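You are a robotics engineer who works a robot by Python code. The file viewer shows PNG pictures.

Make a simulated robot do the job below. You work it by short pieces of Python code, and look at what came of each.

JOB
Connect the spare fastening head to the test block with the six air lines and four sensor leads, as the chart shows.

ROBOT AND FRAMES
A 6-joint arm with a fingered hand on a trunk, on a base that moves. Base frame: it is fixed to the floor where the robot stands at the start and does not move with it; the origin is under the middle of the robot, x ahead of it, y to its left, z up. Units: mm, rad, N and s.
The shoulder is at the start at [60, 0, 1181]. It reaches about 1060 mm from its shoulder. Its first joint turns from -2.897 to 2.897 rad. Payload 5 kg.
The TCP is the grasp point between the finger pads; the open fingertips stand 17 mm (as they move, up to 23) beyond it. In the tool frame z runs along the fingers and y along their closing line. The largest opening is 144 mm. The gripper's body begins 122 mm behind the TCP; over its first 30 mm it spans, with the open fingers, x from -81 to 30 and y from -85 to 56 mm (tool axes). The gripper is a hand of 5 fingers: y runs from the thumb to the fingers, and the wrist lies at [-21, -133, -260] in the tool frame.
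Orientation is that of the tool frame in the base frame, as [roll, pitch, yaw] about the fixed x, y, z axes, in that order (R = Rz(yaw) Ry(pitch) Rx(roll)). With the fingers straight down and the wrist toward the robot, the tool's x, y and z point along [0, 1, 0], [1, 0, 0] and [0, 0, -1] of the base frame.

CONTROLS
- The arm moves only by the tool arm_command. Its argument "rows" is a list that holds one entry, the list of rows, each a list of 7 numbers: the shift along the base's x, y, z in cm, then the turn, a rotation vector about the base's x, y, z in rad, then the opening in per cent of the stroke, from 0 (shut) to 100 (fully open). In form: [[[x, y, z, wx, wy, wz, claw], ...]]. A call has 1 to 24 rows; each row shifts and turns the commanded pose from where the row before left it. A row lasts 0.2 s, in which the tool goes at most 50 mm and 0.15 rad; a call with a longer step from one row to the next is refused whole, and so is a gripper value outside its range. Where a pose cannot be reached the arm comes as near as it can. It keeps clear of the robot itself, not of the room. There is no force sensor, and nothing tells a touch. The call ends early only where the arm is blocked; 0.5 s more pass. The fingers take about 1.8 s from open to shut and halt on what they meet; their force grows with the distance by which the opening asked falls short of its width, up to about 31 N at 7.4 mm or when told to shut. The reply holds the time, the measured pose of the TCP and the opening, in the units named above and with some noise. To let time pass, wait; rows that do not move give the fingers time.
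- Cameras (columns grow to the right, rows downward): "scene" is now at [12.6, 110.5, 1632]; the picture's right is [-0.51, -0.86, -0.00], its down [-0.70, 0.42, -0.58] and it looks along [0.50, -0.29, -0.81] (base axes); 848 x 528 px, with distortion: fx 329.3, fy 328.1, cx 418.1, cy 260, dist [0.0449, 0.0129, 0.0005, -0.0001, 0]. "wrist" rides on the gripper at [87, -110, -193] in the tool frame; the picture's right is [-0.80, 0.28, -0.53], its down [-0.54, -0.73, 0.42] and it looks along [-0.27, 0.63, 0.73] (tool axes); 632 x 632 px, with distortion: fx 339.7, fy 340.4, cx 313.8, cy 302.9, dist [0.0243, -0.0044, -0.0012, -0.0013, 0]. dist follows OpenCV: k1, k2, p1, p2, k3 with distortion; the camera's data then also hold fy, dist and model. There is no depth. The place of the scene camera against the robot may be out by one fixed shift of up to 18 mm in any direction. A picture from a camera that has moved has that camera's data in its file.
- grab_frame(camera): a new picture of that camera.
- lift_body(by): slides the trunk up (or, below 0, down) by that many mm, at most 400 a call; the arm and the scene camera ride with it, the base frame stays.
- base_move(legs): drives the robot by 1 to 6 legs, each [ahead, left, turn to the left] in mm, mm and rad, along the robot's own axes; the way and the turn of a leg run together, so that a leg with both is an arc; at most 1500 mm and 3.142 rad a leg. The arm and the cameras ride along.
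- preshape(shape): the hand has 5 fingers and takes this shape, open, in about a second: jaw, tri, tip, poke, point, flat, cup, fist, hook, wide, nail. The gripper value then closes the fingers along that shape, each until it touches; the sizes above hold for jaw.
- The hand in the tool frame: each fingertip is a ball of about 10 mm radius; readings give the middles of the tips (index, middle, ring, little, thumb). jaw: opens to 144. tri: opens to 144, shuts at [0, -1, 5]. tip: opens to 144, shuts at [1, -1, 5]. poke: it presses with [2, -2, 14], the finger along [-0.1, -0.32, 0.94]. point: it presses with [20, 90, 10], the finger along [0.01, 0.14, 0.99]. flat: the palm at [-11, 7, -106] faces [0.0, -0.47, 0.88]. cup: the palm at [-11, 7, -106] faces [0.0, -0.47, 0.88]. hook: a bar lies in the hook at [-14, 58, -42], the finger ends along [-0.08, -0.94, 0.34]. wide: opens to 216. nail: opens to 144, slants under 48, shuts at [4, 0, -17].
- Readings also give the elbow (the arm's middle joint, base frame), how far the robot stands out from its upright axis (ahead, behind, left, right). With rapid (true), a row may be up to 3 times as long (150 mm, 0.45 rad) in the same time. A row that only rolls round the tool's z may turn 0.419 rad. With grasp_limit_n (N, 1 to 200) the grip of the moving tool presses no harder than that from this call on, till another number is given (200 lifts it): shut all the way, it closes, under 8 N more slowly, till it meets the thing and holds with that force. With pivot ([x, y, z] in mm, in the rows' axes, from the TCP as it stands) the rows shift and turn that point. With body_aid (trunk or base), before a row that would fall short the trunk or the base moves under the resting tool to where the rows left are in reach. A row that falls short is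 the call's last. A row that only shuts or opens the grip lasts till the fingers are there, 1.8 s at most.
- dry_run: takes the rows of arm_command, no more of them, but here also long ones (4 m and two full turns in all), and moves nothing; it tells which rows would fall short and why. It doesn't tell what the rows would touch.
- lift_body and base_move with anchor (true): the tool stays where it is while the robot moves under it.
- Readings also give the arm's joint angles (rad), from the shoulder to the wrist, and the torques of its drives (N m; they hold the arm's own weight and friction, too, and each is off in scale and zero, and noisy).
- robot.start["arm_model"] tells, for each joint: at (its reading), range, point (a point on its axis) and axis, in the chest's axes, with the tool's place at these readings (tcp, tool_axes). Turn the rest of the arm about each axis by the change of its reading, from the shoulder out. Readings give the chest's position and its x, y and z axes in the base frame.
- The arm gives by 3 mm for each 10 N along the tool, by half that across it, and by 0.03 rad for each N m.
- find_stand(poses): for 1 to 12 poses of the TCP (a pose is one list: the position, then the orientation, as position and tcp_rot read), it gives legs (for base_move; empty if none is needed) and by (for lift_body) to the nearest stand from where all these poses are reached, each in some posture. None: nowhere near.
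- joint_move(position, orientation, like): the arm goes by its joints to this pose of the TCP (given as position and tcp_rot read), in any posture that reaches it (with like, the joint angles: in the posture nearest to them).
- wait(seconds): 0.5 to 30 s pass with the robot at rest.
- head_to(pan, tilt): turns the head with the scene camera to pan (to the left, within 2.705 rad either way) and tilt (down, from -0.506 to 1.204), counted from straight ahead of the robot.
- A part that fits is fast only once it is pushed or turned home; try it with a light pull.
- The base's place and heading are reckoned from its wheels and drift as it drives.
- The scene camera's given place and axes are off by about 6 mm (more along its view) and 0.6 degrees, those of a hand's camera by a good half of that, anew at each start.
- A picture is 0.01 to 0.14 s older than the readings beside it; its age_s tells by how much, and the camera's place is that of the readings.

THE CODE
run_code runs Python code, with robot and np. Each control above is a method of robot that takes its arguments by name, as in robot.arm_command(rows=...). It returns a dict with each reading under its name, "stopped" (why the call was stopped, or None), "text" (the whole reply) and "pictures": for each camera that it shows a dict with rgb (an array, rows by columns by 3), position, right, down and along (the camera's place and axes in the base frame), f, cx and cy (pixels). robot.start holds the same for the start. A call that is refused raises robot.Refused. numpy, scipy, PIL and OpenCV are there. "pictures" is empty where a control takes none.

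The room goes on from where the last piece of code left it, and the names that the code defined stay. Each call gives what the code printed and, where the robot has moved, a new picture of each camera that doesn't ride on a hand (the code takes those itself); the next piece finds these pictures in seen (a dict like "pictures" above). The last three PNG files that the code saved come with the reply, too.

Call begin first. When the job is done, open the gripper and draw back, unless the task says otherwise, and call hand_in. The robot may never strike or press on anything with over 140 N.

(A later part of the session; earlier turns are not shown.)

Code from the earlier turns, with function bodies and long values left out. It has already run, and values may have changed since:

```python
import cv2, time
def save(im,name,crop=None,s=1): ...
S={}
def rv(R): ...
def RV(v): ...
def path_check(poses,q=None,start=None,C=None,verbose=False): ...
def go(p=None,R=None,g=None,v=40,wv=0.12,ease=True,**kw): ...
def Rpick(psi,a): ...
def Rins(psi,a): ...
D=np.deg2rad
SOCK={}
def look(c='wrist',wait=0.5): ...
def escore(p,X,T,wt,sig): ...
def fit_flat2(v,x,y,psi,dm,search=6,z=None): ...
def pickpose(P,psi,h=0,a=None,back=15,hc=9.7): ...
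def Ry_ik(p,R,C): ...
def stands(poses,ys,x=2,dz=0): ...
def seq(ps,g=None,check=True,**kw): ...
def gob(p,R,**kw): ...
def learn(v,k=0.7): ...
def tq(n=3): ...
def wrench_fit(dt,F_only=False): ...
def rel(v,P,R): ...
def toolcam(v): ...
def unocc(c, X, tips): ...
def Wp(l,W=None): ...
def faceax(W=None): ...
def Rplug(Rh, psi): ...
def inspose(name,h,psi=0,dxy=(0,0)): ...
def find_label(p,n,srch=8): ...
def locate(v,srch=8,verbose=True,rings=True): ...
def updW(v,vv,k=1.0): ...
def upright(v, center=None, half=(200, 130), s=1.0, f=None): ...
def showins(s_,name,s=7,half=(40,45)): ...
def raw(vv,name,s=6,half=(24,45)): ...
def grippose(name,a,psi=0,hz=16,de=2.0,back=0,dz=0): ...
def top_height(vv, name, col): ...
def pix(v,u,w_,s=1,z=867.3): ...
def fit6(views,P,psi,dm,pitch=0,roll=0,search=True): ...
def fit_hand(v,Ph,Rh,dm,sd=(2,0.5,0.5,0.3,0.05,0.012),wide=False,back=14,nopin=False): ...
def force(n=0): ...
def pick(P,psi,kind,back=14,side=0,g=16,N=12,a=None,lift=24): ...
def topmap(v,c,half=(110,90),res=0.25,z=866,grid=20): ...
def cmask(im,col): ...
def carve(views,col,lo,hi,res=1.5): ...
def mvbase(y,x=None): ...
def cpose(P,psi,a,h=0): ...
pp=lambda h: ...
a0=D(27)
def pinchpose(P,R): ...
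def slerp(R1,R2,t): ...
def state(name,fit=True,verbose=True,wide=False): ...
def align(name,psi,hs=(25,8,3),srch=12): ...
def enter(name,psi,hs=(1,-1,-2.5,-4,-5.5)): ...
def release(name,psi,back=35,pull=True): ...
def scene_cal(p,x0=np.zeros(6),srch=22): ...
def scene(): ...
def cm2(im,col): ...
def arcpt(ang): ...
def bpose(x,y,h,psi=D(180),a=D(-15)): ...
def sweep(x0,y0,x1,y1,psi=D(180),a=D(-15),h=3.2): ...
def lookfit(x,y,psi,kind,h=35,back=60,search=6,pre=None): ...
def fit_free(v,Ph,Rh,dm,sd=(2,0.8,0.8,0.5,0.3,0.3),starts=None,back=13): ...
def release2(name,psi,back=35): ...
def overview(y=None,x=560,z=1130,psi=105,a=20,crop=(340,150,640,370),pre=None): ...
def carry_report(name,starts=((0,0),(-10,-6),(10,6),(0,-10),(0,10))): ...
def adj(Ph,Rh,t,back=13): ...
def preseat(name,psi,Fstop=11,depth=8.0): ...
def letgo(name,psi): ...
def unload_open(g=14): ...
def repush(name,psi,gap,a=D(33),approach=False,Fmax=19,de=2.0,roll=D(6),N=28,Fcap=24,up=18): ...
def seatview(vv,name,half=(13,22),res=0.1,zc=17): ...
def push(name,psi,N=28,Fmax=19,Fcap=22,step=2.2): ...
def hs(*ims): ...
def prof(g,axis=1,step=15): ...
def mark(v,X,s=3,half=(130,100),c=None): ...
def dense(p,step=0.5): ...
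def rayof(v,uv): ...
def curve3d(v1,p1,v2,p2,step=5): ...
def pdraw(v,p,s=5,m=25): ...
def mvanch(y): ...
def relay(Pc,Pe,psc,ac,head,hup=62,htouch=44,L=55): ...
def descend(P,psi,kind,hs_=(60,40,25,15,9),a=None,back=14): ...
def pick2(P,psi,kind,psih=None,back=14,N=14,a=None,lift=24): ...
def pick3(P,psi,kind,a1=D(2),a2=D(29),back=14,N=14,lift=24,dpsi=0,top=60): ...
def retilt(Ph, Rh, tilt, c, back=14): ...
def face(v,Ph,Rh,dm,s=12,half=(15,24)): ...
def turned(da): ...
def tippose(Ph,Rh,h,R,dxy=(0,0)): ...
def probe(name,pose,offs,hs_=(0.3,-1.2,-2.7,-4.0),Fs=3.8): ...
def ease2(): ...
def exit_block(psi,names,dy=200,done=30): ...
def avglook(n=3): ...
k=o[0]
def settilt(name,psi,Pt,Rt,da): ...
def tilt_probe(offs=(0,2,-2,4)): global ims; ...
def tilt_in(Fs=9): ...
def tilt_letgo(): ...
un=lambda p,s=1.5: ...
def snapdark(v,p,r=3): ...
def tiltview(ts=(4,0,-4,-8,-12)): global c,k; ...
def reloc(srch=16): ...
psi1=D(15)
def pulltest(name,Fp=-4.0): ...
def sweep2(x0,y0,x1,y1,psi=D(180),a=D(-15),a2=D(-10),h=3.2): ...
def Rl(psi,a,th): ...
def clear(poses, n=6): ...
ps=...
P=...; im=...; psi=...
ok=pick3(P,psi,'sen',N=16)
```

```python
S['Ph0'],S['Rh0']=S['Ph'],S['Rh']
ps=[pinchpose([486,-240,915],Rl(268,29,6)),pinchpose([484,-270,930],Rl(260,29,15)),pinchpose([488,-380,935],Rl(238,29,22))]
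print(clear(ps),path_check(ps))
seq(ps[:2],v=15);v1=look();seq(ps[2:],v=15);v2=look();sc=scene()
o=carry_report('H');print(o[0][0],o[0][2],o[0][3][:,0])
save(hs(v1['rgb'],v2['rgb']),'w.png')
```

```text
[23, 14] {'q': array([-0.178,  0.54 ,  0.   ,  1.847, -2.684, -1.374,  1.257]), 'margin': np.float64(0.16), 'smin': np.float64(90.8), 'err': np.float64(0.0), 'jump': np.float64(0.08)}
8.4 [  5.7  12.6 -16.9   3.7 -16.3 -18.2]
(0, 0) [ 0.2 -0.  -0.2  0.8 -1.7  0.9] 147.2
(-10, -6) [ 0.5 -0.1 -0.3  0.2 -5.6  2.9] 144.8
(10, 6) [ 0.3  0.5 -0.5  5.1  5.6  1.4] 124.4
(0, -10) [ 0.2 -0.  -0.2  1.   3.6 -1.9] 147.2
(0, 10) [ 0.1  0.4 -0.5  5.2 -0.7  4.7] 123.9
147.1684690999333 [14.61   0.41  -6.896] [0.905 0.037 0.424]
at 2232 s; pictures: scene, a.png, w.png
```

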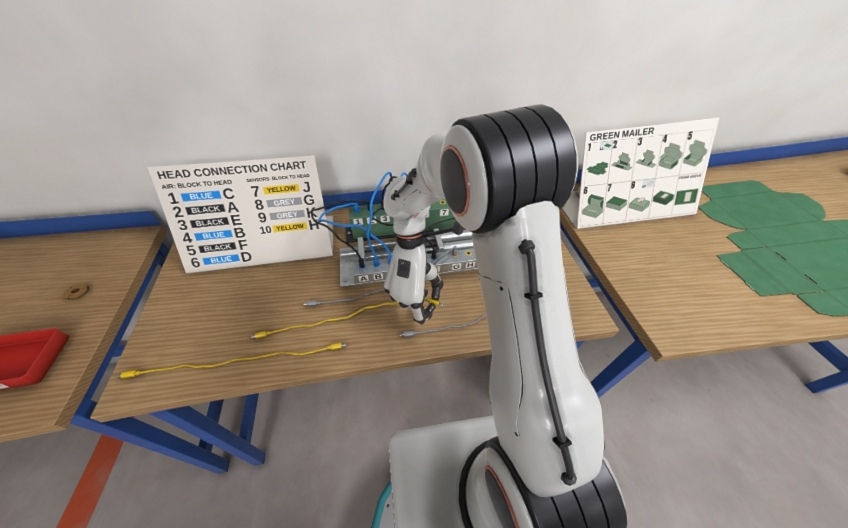

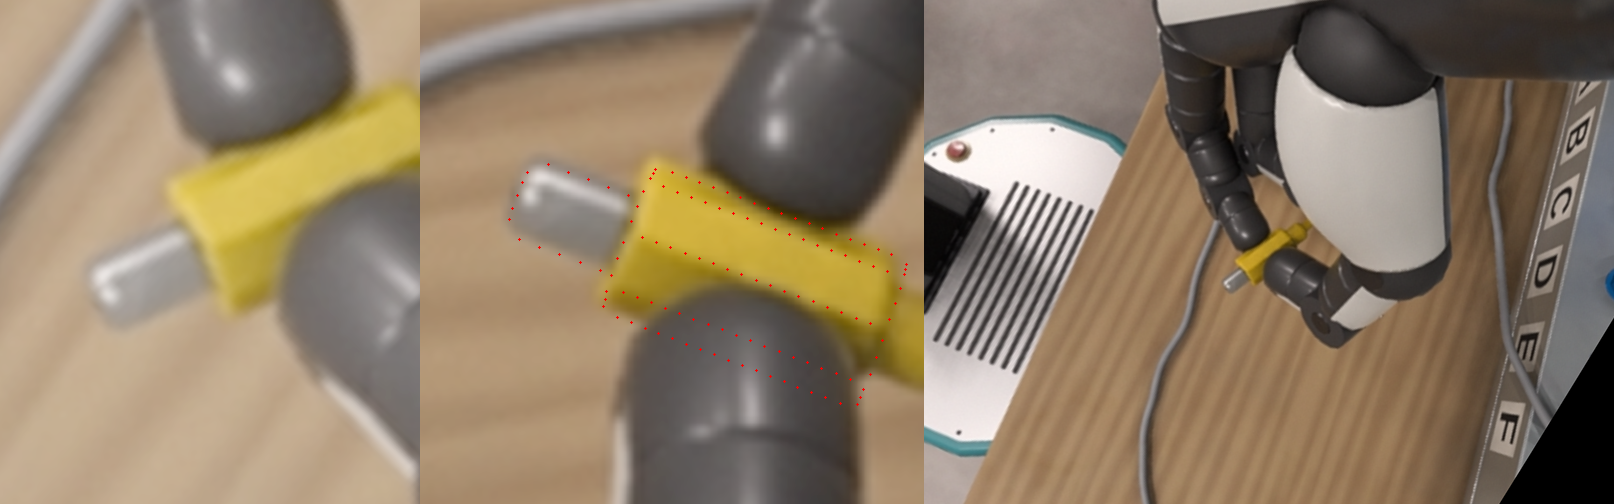

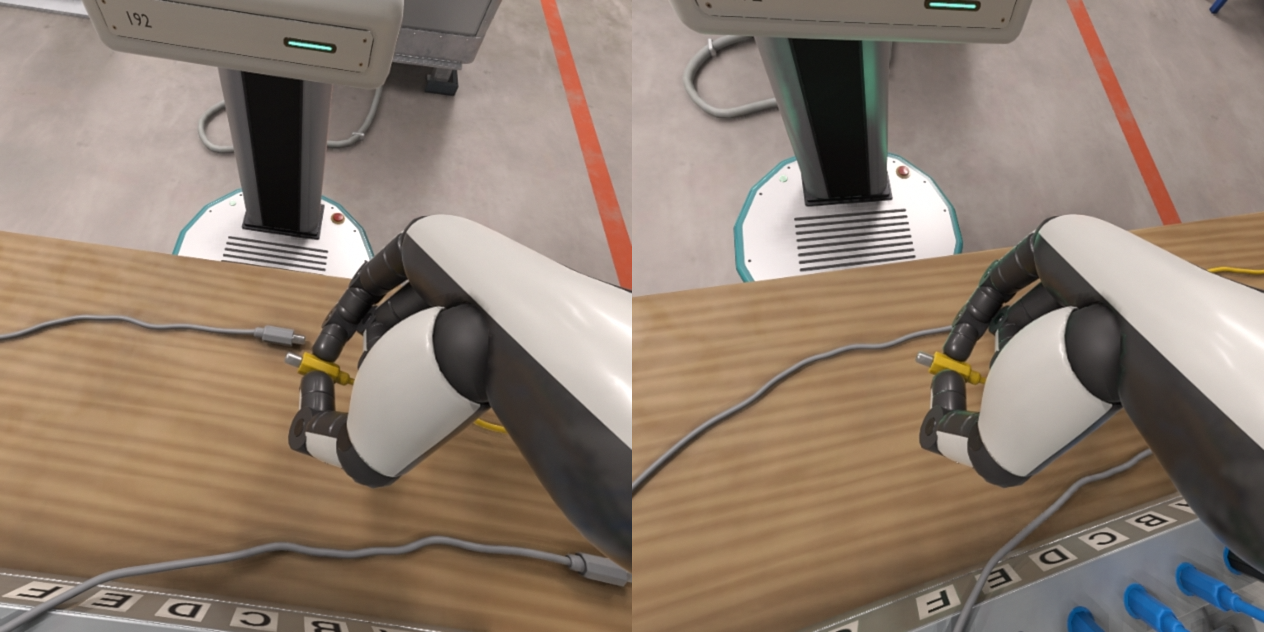

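```python
S['Ph'],S['Rh']=o[0][2],o[0][3]
ps=[pinchpose([505,-450,945],Rl(208,29,40)),pinchpose([550,-500,960],RV([0,0,D(12)])@Rl(188,27,68)),inspose('H',40,psi1,(-45,-5))]
print(clear([(S['pc'],S['Rc'])]+ps),path_check(ps))
seq(ps,v=15,wv=0.08)
v=tiltview();sc=scene();save(hs(upright(v,s=1.3,half=(240,205))[0],cv2.resize(sc['rgb'][170:370,230:560],None,fx=2.67,fy=2.67,interpolation=cv2.INTER_CUBIC)),'w.png')
```

```text
[22, 70, 52] {'q': array([ 0.646,  0.619,  0.   ,  2.014, -1.349, -1.511, -0.353]), 'margin': np.float64(0.2), 'smin': np.float64(108.3), 'err': np.float64(0.0), 'jump': np.float64(0.17)}
7.5 [  6.1  13.1 -16.4   5.  -15.2 -18.5]
(0, 0) [ 0.8 -0.5  0.2 -0.7 -1.8 -2. ] 147.9
(-6, 2) [ 1.  -0.6  0.2 -1.2 -5.5 -0.3] 145.8
(-12, 4) [ 1.  -0.5  0.2 -1.2 -5.4 -0.4] 145.8
(6, -2) [ 0.6 -0.6  0.2 -1.6  1.3 -3.3] 148.6
fit tilt 6.9
4 [15.3  1.4 -7.2] [0.912 0.072 0.403] 23.8
0 [15.6  1.  -8. ] [0.937 0.038 0.347] 20.3
-4 [15.9  0.5 -8.7] [0.957 0.004 0.29 ] 16.8
-8 [16.2 -0.  -9.5] [ 0.973 -0.03   0.231] 13.4
-12 [ 16.5  -0.5 -10.3] [ 0.983 -0.064  0.171] 9.9
at 2241 s; pictures: scene, a.png, w.png
```

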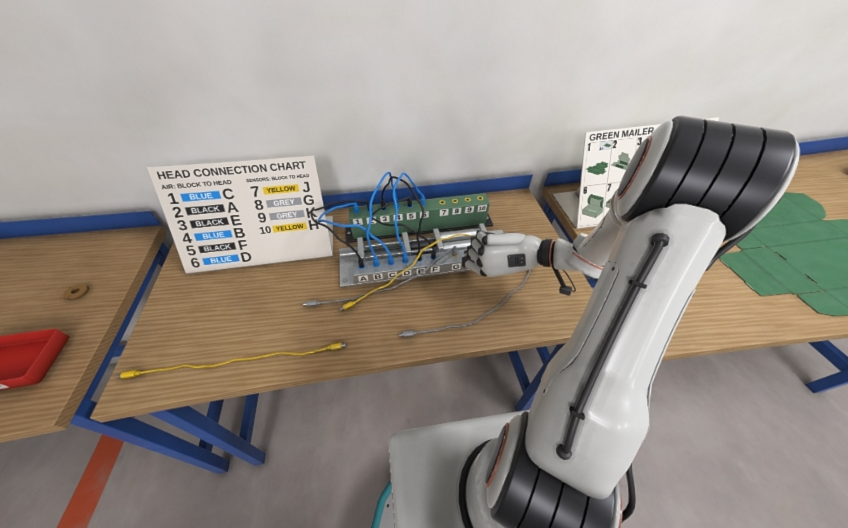

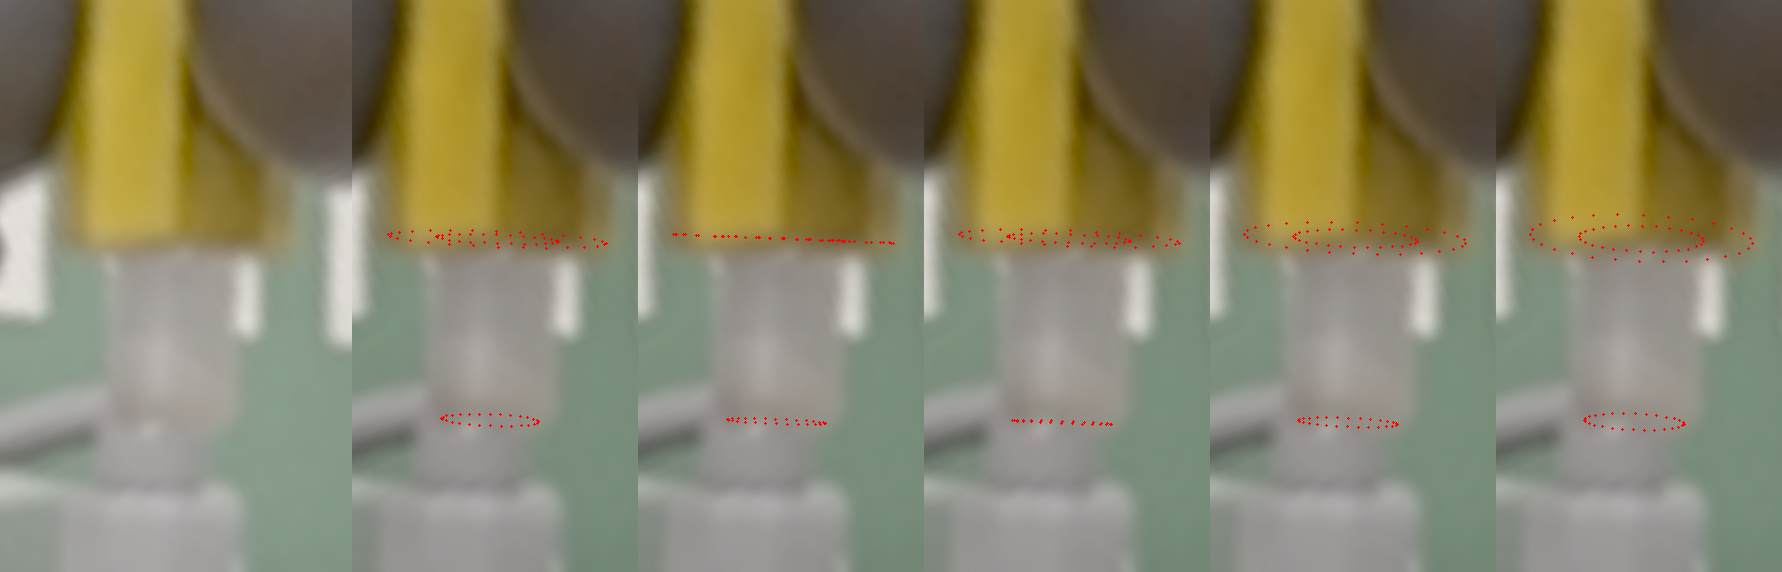

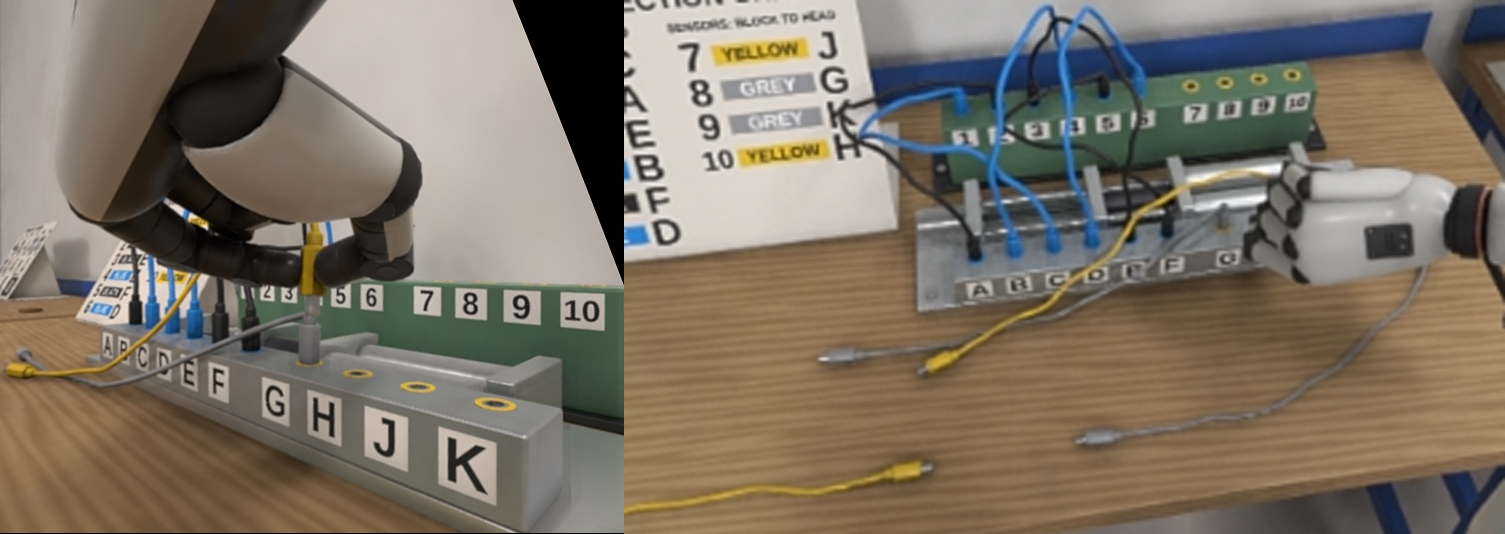

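```python
def lumview(v,P_,R_,s=11,half=(16,26)):
    im,pr=upright(v,v['tp']+v['tR']@(P_+0*R_[:,0]),half=half,s=s);y=cv2.cvtColor(im,cv2.COLOR_RGB2GRAY).astype(float);lo,hi=np.percentile(y,[2,99]);y=np.clip((y-lo)/(hi-lo),0,1)*255
    return np.dstack([y]*3).astype(np.uint8)
i1=lumview(v,k[2],k[3],s=14)
gob(*inspose('H',25,psi1,(-8,-3)),v=10);v=avglook();i2=lumview(v,k[2],k[3],s=14)
im0,_=upright(v,v['tp']+v['tR']@k[2],half=(16,26),s=14)
o=fit_free(v,S['Ph'],S['Rh'],S['dm'],sd=(2,1.0,1.0,0.5,0.3,0.3),starts=((0,0),(-6,2),(-12,4),(6,-2)))
save(hs(i1,i2,im0),'a.png')
```

```text
(0, 0) [ 0.3 -0.4 -0.2 -1.  -2.1 -2. ] 154.6
(-6, 2) [ 0.2 -0.3  0.  -0.9 -2.  -2.3] 154.9
(-12, 4) [ 0.3 -0.3  0.  -0.8 -2.  -2.1] 154.8
(6, -2) [ 0.3 -0.4 -0.1 -0.8 -2.6 -1.8] 155.0
at 2244 s; pictures: scene, a.png
```

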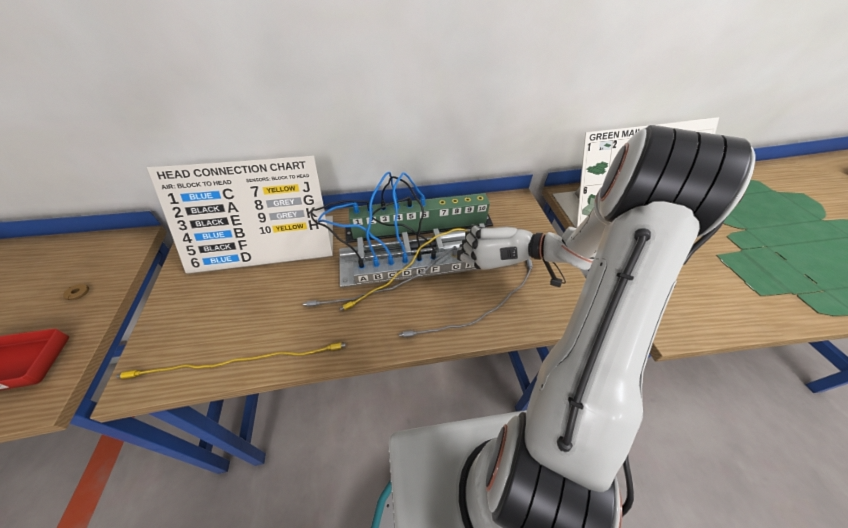

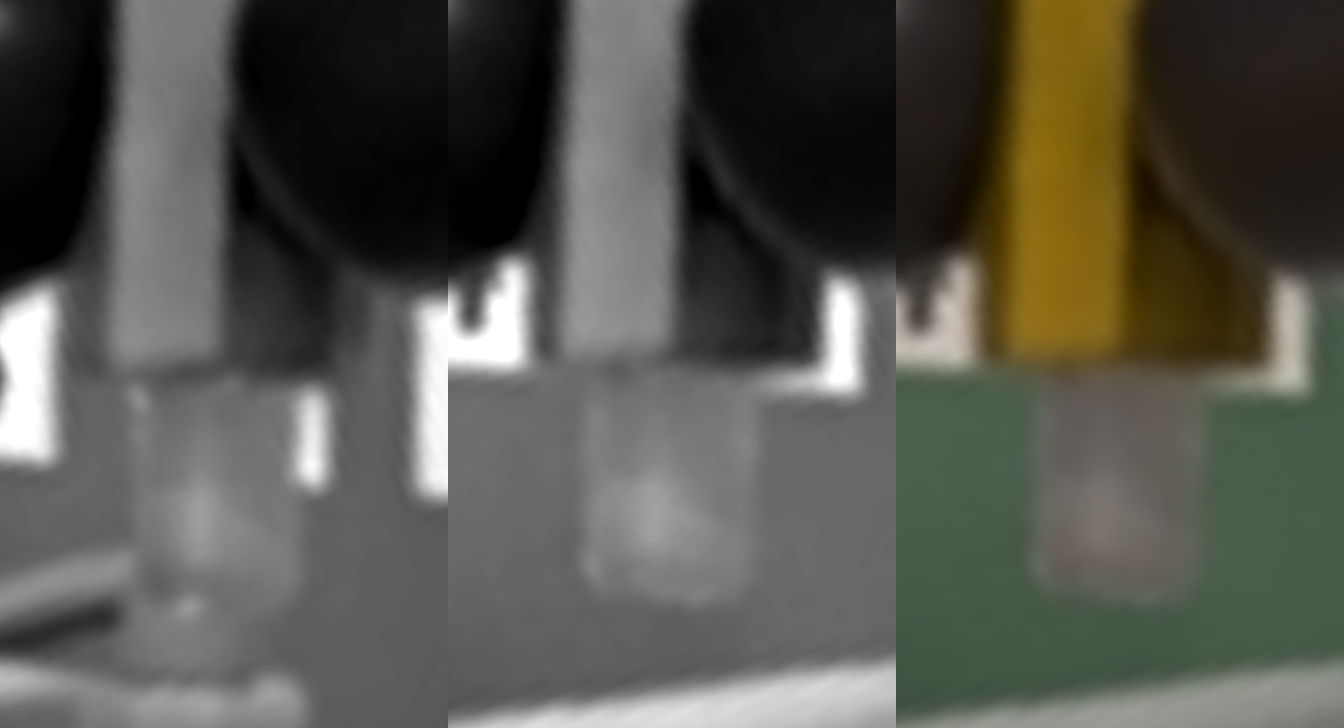

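```python
o.sort(key=lambda a:-a[0]);k=o[0];c=toolcam(v)
Pt,Rt=retilt(k[2],k[3],D(-1.5),c);print(Pt,Rt[:,0])
reloc();S['t0']=None;settilt('H',psi1,Pt,Rt,D(3));gob(*S['tl']['tp'](0,22),v=8)
ims=tilt_probe();save(hs(*ims),'a.png');print(S['tl']['d'],S['tl']['h'])
```

```text
[15.409  0.712 -8.057] [0.946 0.032 0.323]
 loc 8 9 10 F G H J K rK [ 1.039 -0.795 -0.56   0.866  1.037  0.582] res 0.23
tip [ 0.4 -0.4 14.1] tilt [-2.9 -0.5] F [0. 0. 0.] w 7.5
tip [0.7 0.  3.3] tilt [-3.1 -1. ] F [0. 0. 0.] w 7.5
tip [-0.2 -0.   2.3] tilt [-3.1 -1. ] F [0. 0. 0.] w 7.5
[ 492.99  -686.716  930.386]
[0. 0.] 0.3 tip [-0.2  0.4  0.2] tilt [-2.6 -0.5] F [ 0.3 -0.3  0.1] w 7.9
[0. 0.] -1.2 tip [-0.1  0.2 -1.3] tilt [-2.6 -0.5] F [0.7 0.3 0.1] w 7.9
[0. 0.] -2.7 tip [ 0.  -0.  -1.5] tilt [-2.6 -0.6] F [0.2 1.3 6.1] w 7.9
[1.4 1.4] 0.3 tip [1.5 1.2 0.2] tilt [-2.6 -0.5] F [ 0.6  0.2 -0. ] w 7.9
[1.4 1.4] -1.2 tip [ 0.5  1.2 -0.8] tilt [-2.6 -0.5] F [0.5 0.3 0. ] w 7.9
[1.4 1.4] -2.7 tip [ 0.5  1.1 -1.3] tilt [-2.6 -0.6] F [-0.1  1.2  3.5] w 7.9
[1.4 1.4] -4.0 tip [ 1.1  1.7 -1.8] tilt [-2.6 -0.6] F [-0.9  1.5  6.6] w 8.8
[-1.4 -1.4] 0.3 tip [-1.3 -1.9 -0.4] tilt [-2.6 -0.5] F [ 0.5  0.3 -0. ] w 8.8
[-1.4 -1.4] -1.2 tip [-1.3 -1.4 -0.7] tilt [-2.6 -0.6] F [ 0.3 -0.2  2.8] w 8.1
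[-1.4 -1.4] -2.7 tip [-1.4 -1.2 -1.1] tilt [-2.6 -0.6] F [-0.1 -0.1  6.5] w 8.1
[2.8 2.8] 0.3 tip [3.  3.  0.4] tilt [-2.6 -0.5] F [-0.2 -0.1  0.1] w 8.3
[2.8 2.8] -1.2 tip [ 3.   2.8 -0.6] tilt [-2.6 -0.5] F [0.  0.1 0.1] w 8.3
[2.8 2.8] -2.7 tip [ 2.   2.5 -2.1] tilt [-2.6 -0.6] F [ 0.1 -0.4  2.7] w 7.9
[2.8 2.8] -4.0 tip [ 1.9  2.4 -2.6] tilt [-2.6 -0.6] F [ 0.  -0.2  3. ] w 7.9
[2.821 2.836] -4.0
at 2270 s; pictures: scene, a.png
```

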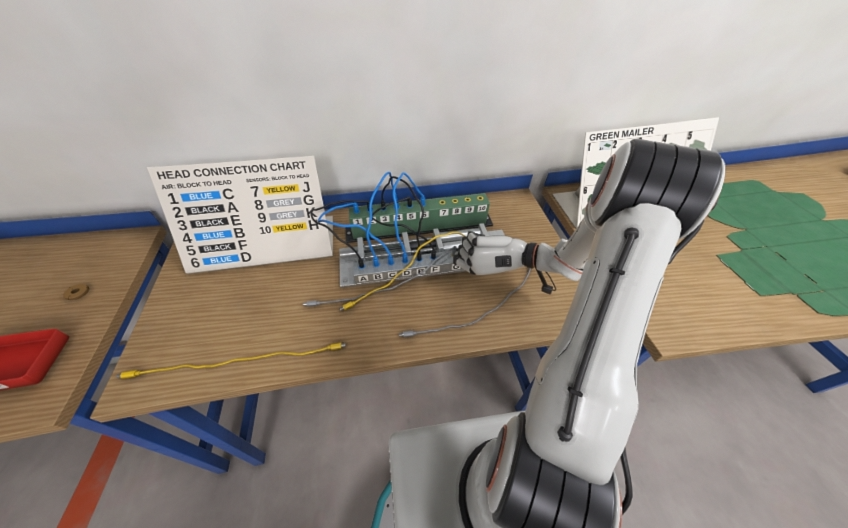

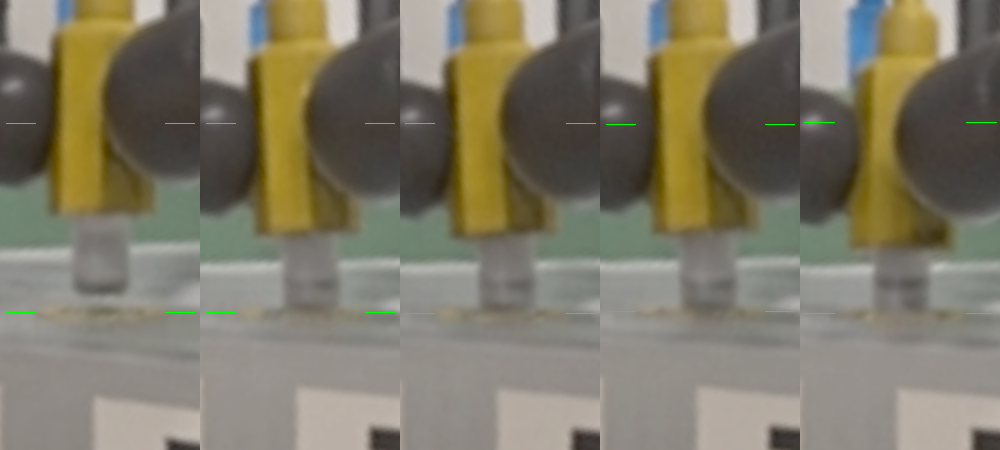

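```python
v=avglook();vv=locate(v,4,False) or v;print(v['tips'][[0,4]],force(2))
o=fit_free(v,S['Ph'],S['Rh'],S['dm'],sd=(2,1.0,1.0,0.5,0.3,0.3),starts=((0,0),(-6,2),(-12,4),(6,-2),(14,0)));o.sort(key=lambda a:-a[0])
for a_ in o: print(round(a_[0]),(vv['tp']+vv['tR']@(a_[2]+11.5*a_[3][:,0])-SOCK['H']).round(1),np.rad2deg((vv['tR']@a_[3][:,0])[:2]).round(1))
save(hs(raw(vv,'H',s=10,half=(22,45)),upright(v,s=2.5,half=(150,180))[0]),'a.png')
```

```text
[[  4.7  12.6 -17.1]
 [  5.3 -15.  -17. ]] [0.338 0.278 2.776]
(0, 0) [ 0.   0.5 -0.7 13.9  2.3 -2.8] 137.7
(-6, 2) [ 0.1  0.6 -0.5 13.2  2.1 -2.5] 137.5
(-12, 4) [ -1.4   0.8  -0.6  14.  -17.6   6.2] 126.3
(6, -2) [-0.3  0.5 -0.8 14.1  5.  -4.2] 138.6
(14, 0) [-0.3  0.6 -0.6 14.   5.1 -4.2] 138.5
139 [ 4.3  4.5 -2.2] [0.8 5. ]
139 [ 4.2  4.4 -2.2] [0.9 5.1]
138 [ 3.3  3.5 -2.6] [-1.3  2.8]
138 [ 3.1  3.3 -2.7] [-1.4  2.4]
126 [-3.4 -3.1  0.4] [-16.9 -11.8]
at 2272 s; pictures: scene, a.png
```

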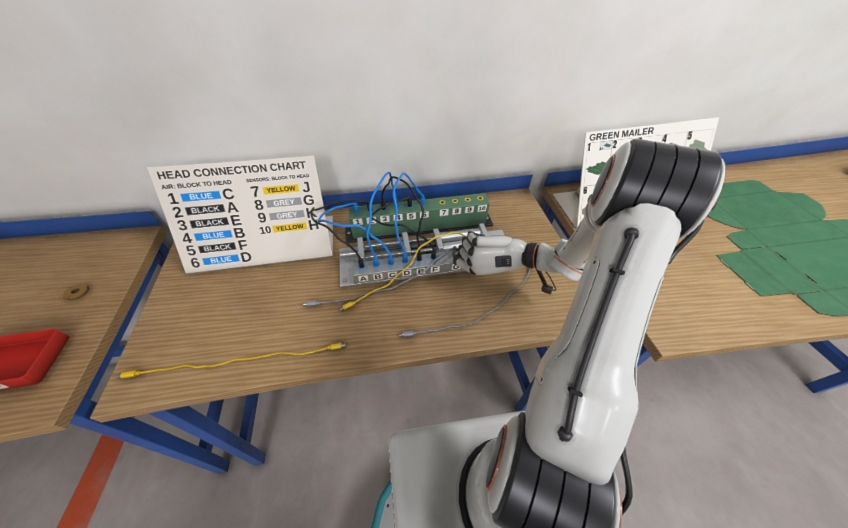

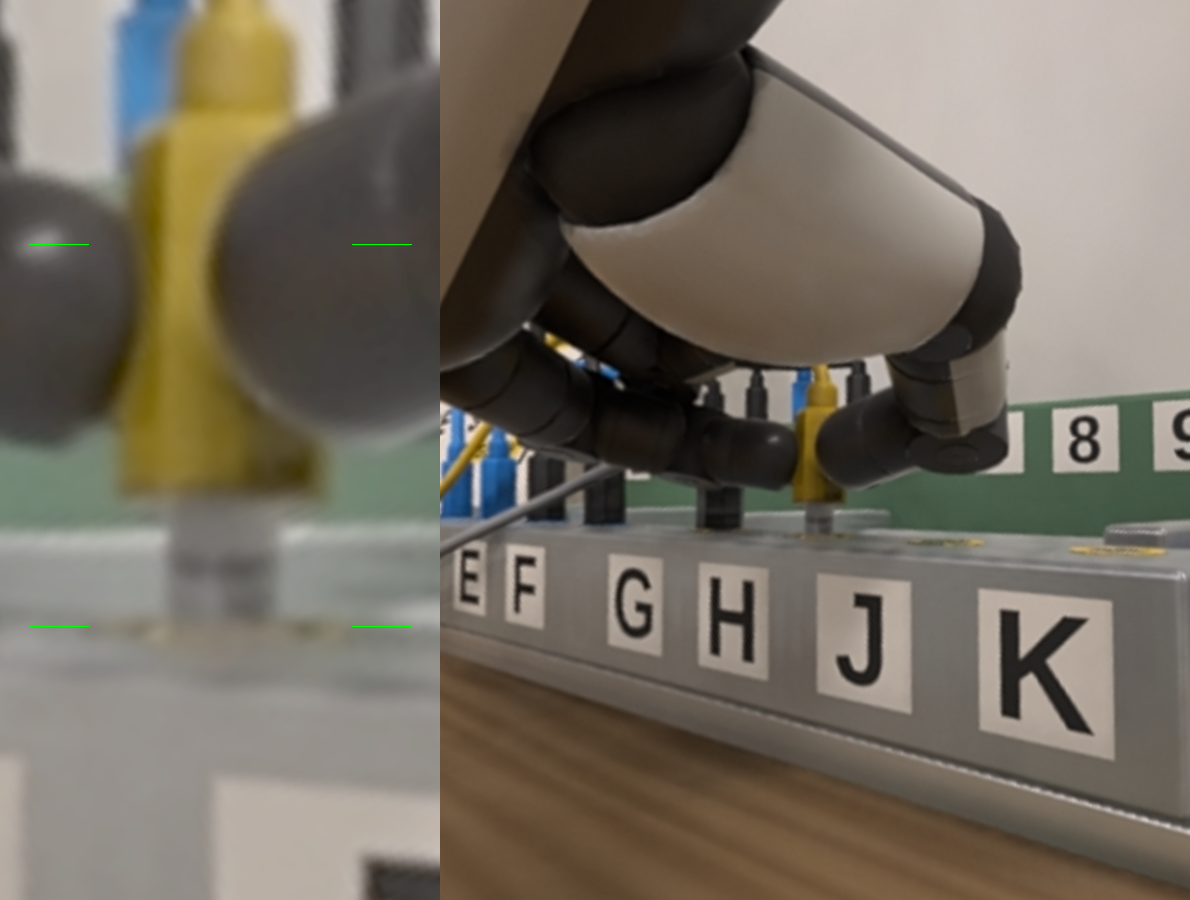

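```python
def tilt_in2(Fs=8.5,d=None,n2=6):
    T=S['tl'];name=T['name'];h=T['h'];d=T['d'] if d is None else np.array(d);T['d']=d;ims=[]
    n=max(int(np.ceil(T['da']/D(3))),1) if not T.get('turned') else 0
    for x in np.linspace(0,T['da'],n+1)[1:]:
        h-=0.5;gob(*T['tp'](x,h,d),v=3);print(round(np.rad2deg(x)),round(h,1),end=' ');s_=state(name,fit=False);ims.append(raw(s_['v'],name,s=5,half=(18,45)))
    T['turned']=True
    for i in range(n2):
        h-=1.5;gob(*T['tp'](T['da'],h,d),v=3);print(round(h,1),d.round(1),end=' ');s_=state(name,fit=False);ims.append(raw(s_['v'],name,s=5,half=(18,45)))
        if (s_['F'][2]>Fs and s_['tip'][2]<-5) or s_['F'][2]>11 or s_['tip'][2]<-8: break
    T['h']=h;T['F']=s_['F'][2];return ims
ims=tilt_in2(d=(2.0,2.2));save(hs(*ims),'a.png')
```

```text
3 -4.5 tip [ 1.2  2.  -3.6] tilt [0.3 0.2] F [0.7 0.7 4.3] w 8.0
-6.0 [2.  2.2] tip [ 1.1  2.3 -4.6] tilt [0.3 0.2] F [-0.3  1.2  4.3] w 6.6
-7.5 [2.  2.2] tip [ 0.8  2.4 -5.5] tilt [0.3 0.2] F [0.1 1.9 7.4] w 6.5
-9.0 [2.  2.2] tip [ 0.5  2.5 -6. ] tilt [0.3 0.2] F [-0.6  1.5  9.1] w 6.5
at 2276 s; pictures: scene, a.png
```

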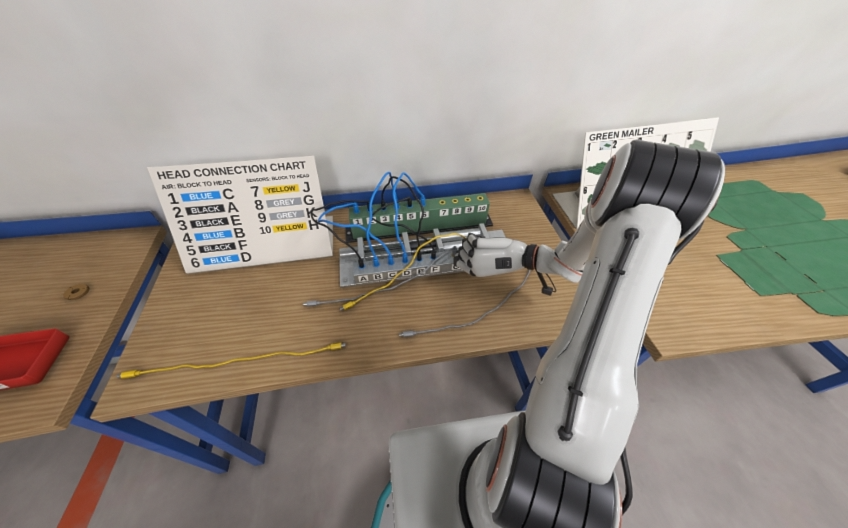

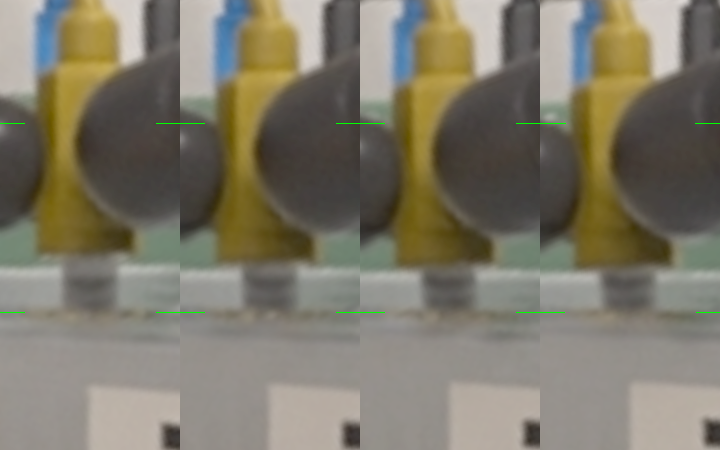

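```python
def push_on(N=26,Fmax=17,n=6,step=1.6):
    T=S['tl'];name=T['name'];h=T['h'];d=T['d'];ims=[];go(g=0,grasp_limit_n=N)
    for i in range(n):
        h-=step;gob(*T['tp'](T['da'],h,d),v=3);print(round(h,1),end=' ');s_=state(name,fit=False);ims.append(raw(s_['v'],name,s=5,half=(18,45)))
        if s_['F'][2]>Fmax: break
    T['h']=h;T['F']=s_['F'][2];return ims
ims=push_on();save(hs(*ims),'a.png')
```

```text
-10.6 tip [ 0.8  1.4 -9.2] tilt [0.3 0.3] F [-1.2 -1.   4.8] w 5.3
-12.2 tip [ 0.9  1.3 -9.4] tilt [0.3 0.1] F [-2.3 -1.  10.2] w 5.7
-13.8 tip [ 0.9  1.3 -9.9] tilt [0.3 0.1] F [-2.8 -0.4 13.9] w 5.7
-15.4 tip [  0.9   1.6 -10.8] tilt [0.3 0.1] F [-3.7 -2.1 15.6] w 5.8
-17.0 tip [  0.6   1.4 -13.8] tilt [0.3 0.1] F [-3.3 -2.4 11.3] w 5.7
-18.6 tip [  0.5   1.3 -14.3] tilt [0.3 0.1] F [-2.5 -0.9 12.3] w 5.7
at 2283 s; pictures: scene, a.png
```

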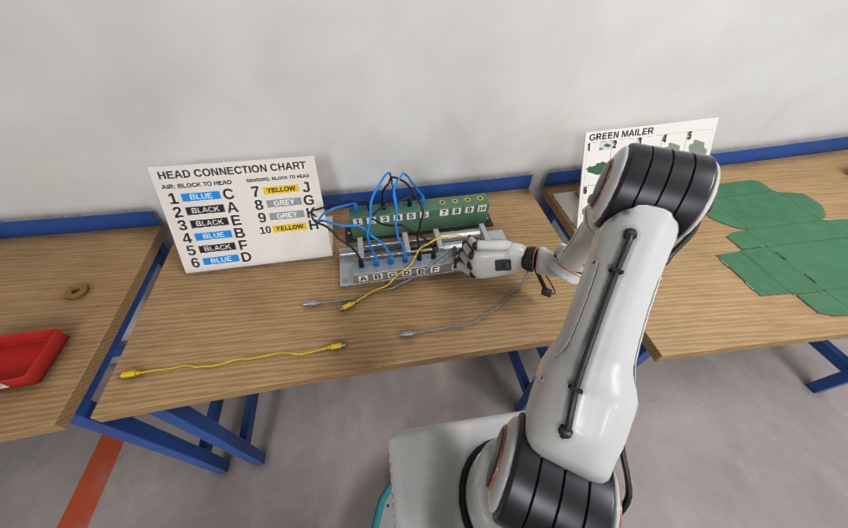

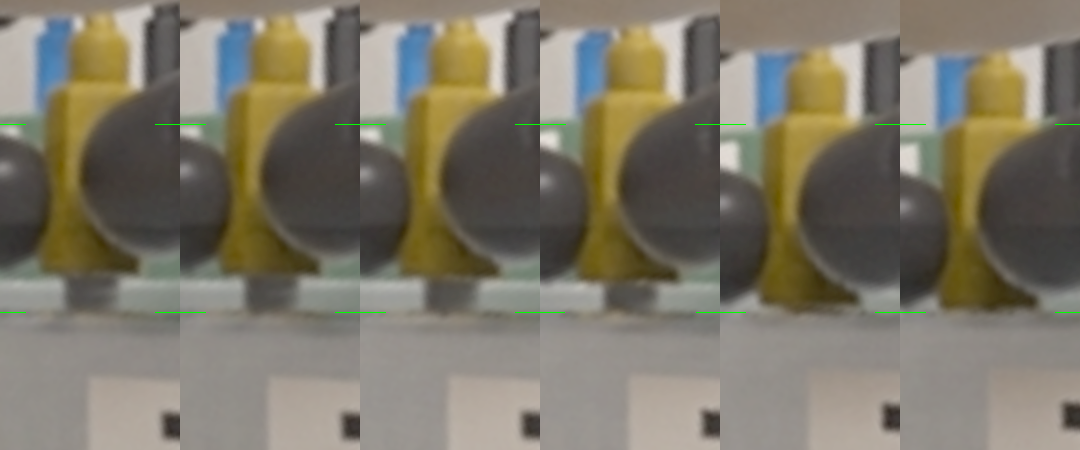

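```python
ims=push_on(Fmax=17,n=3,step=1.3)
T=S['tl'];h0=T['h'];S['rp']=dict(gp=lambda back=0,dz=0:(lambda p,R:(p-back*np.array([np.cos(psi1),np.sin(psi1),0]),R))(*S['tl']['tp'](S['tl']['da'],h0+dz,S['tl']['d'])),dz=0,dxy=np.zeros(2),F=T['F'])
ims+=pulltest('H')
def letout(name,back=30):
    go(g=16,grasp_limit_n=5);e=np.array([np.cos(psi1),np.sin(psi1),0]);p,R=S['rp']['gp'](dz=S['rp']['dz']);gob(p-e*back+[0,0,2],R,v=8)
letout('H');save(hs(*ims),'a.png')
```

```text
-19.9 tip [  0.3   1.2 -14.5] tilt [0.4 0.1] F [-3.3 -0.8 16.5] w 5.7
-21.2 tip [  0.1   1.2 -15. ] tilt [0.4 0.1] F [-2.6  0.5 19.1] w 5.7
 pull 5 4.9; pull 7.4 -0.5; pull 8.3 -1.3; pull 9.0 -3.5; now -1.3
at 2293 s; pictures: scene, a.png
```

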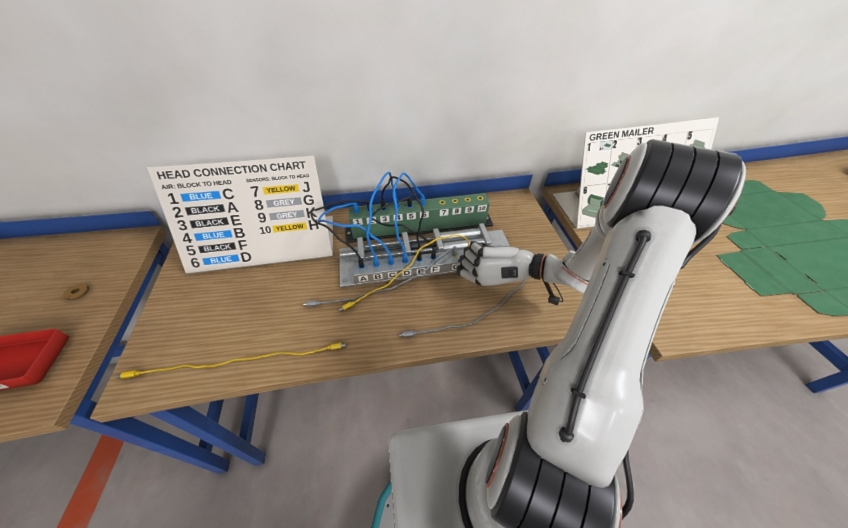

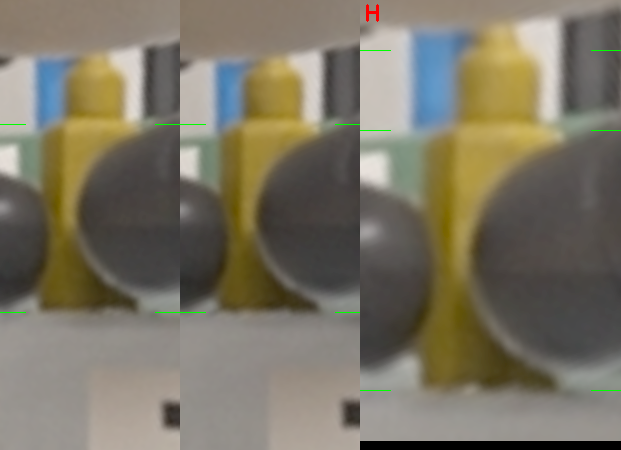

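```python
p0=S['pc'].copy();R0=S['Rc'].copy()
seq([(p0+[-20,-20,8],R0),(p0+[-35,-85,35],R0)],v=12)
v=look();vv=locate(v,5,False);i0=[seatview(vv,n) for n in 'GH'] if vv else []
v,sc=overview(y=-680,x=520,z=1070,psi=150,a=0,pre=[(p0+[-70,-140,120],R0)])
save(hs(topmap(sc,(560,-330),half=(420,180),res=0.6,grid=40),*i0),'t.png')
```

```text
at 2302 s; pictures: scene, w.png, t.png
```

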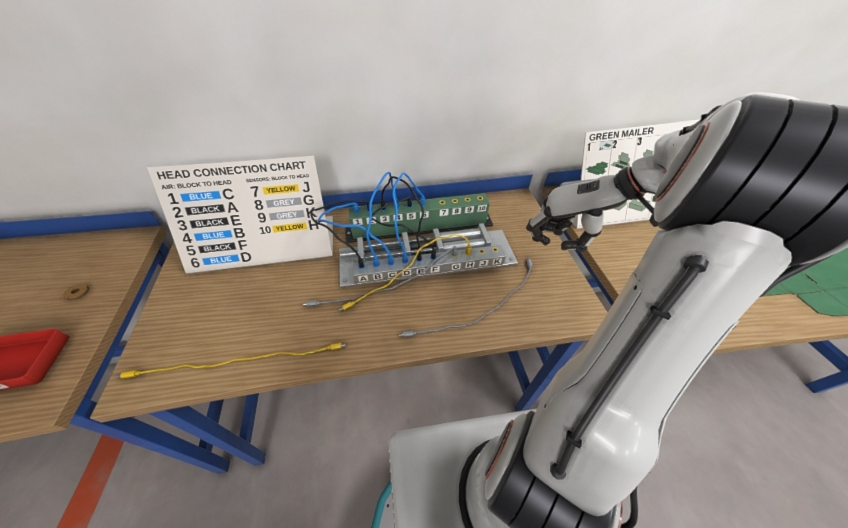

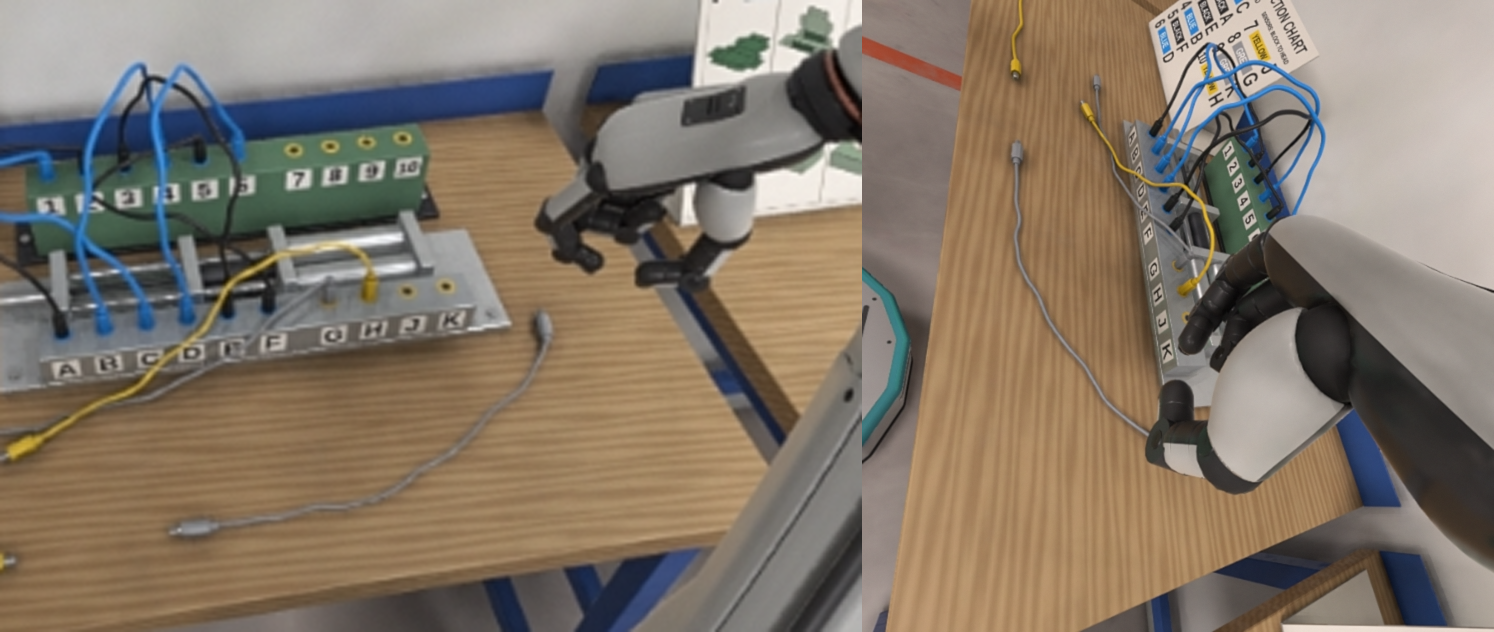

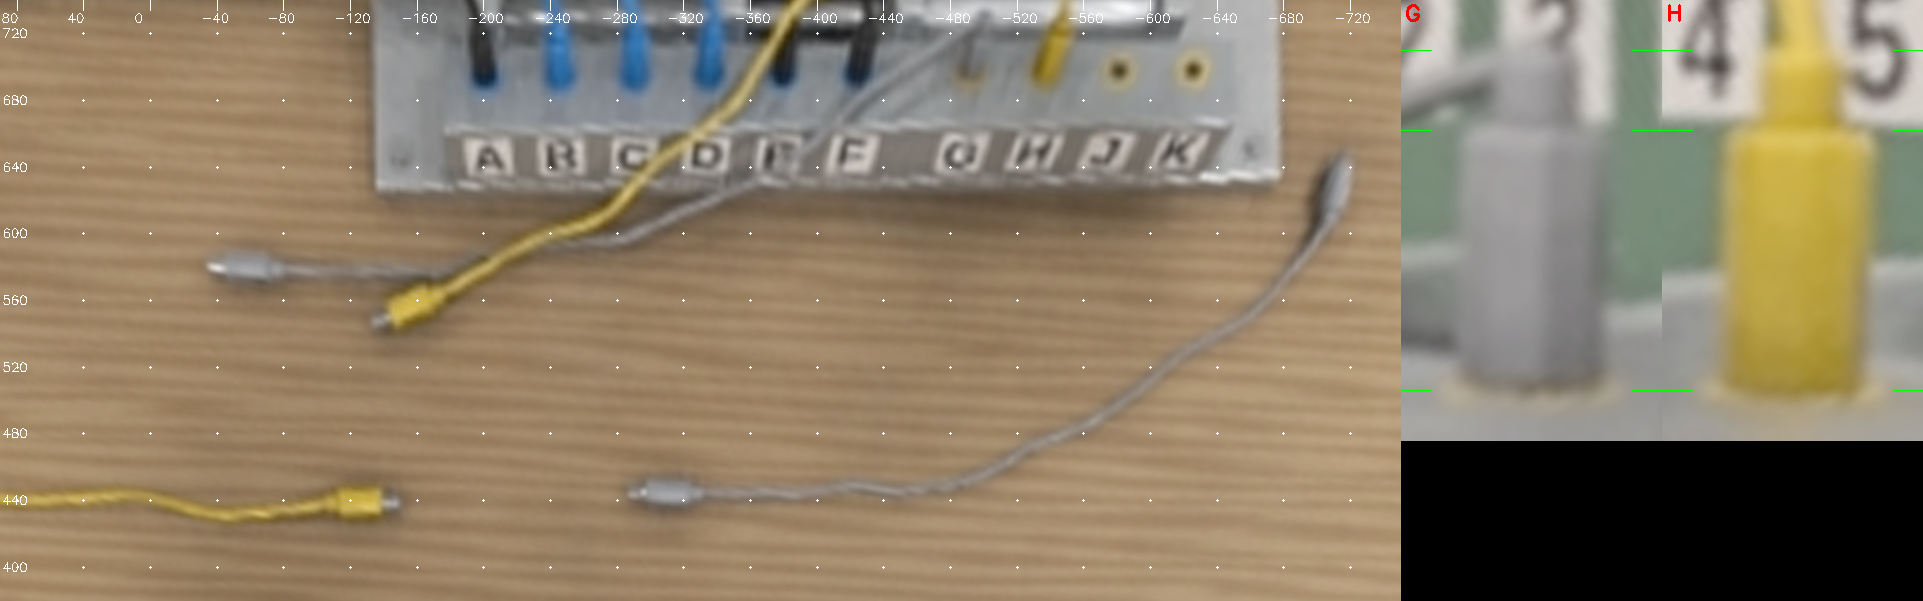

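```python
P=np.array([439,-137,867.3])
pre=[pinchpose([450,-520,1070],Rpick(D(190),D(0))),pinchpose([420,-380,1030],Rpick(D(230),D(0))),pinchpose([430,-200,980],Rpick(D(262),D(10)))]
ps=[pickpose(P,D(273),60,a=D(2)),pickpose(P,D(273),0,a=D(2)),pickpose(P,D(273),0,a=D(29)),pinchpose([440,-140,915],Rl(270,29,6)),pinchpose([480,-270,930],Rl(258,29,15)),pinchpose([492,-390,935],Rl(236,29,22)),pinchpose([510,-490,945],Rl(208,29,40))]
print(clear(pre+ps),path_check(pre+ps,verbose=True))
P,psi,im=lookfit(439,-138,D(273),'sen',pre=pre,back=40)
save(hs(im,S['lv']['rgb']),'w.png')
```

```text
[ 0.471  0.241  0.     1.935 -2.117 -1.697  1.241] 0.63 125.7 0.0
[ 0.04   0.271  0.     2.008 -2.246 -1.693  1.002] 0.56 128.0 0.0
[-0.502  0.602  0.     1.667 -2.325 -1.808  1.164] 0.54 107.5 0.0
[-0.605  0.756  0.     1.525 -2.309 -1.742  0.972] 0.55 98.6 0.0
[-0.605  0.863  0.     1.509 -2.354 -1.626  0.895] 0.51 98.1 0.0
[-0.741  1.094  0.     1.183 -2.38  -2.035  1.513] 0.48 75.6 0.0
[-0.726  0.919  0.     1.352 -2.464 -1.92   1.52 ] 0.4 88.5 0.0
[-0.48   0.701  0.     1.648 -2.673 -1.612  1.384] 0.19 108.6 0.0
[-0.151  0.547  0.     1.834 -2.669 -1.38   1.255] 0.19 118.0 0.0
[ 0.245  0.37   0.     2.035 -2.42  -1.058  0.858] 0.44 118.5 0.0
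[112, 55, 55, 69, 69, 104, 21, 12, 18] {'q': array([ 0.245,  0.37 ,  0.   ,  2.035, -2.42 , -1.058,  0.858]), 'margin': np.float64(0.18), 'smin': np.float64(75.6), 'err': np.float64(0.0), 'jump': np.float64(0.13)}
plug [ 439.413 -137.674  867.3  ] 271.4 114
at 2312 s; pictures: scene, w.png
```

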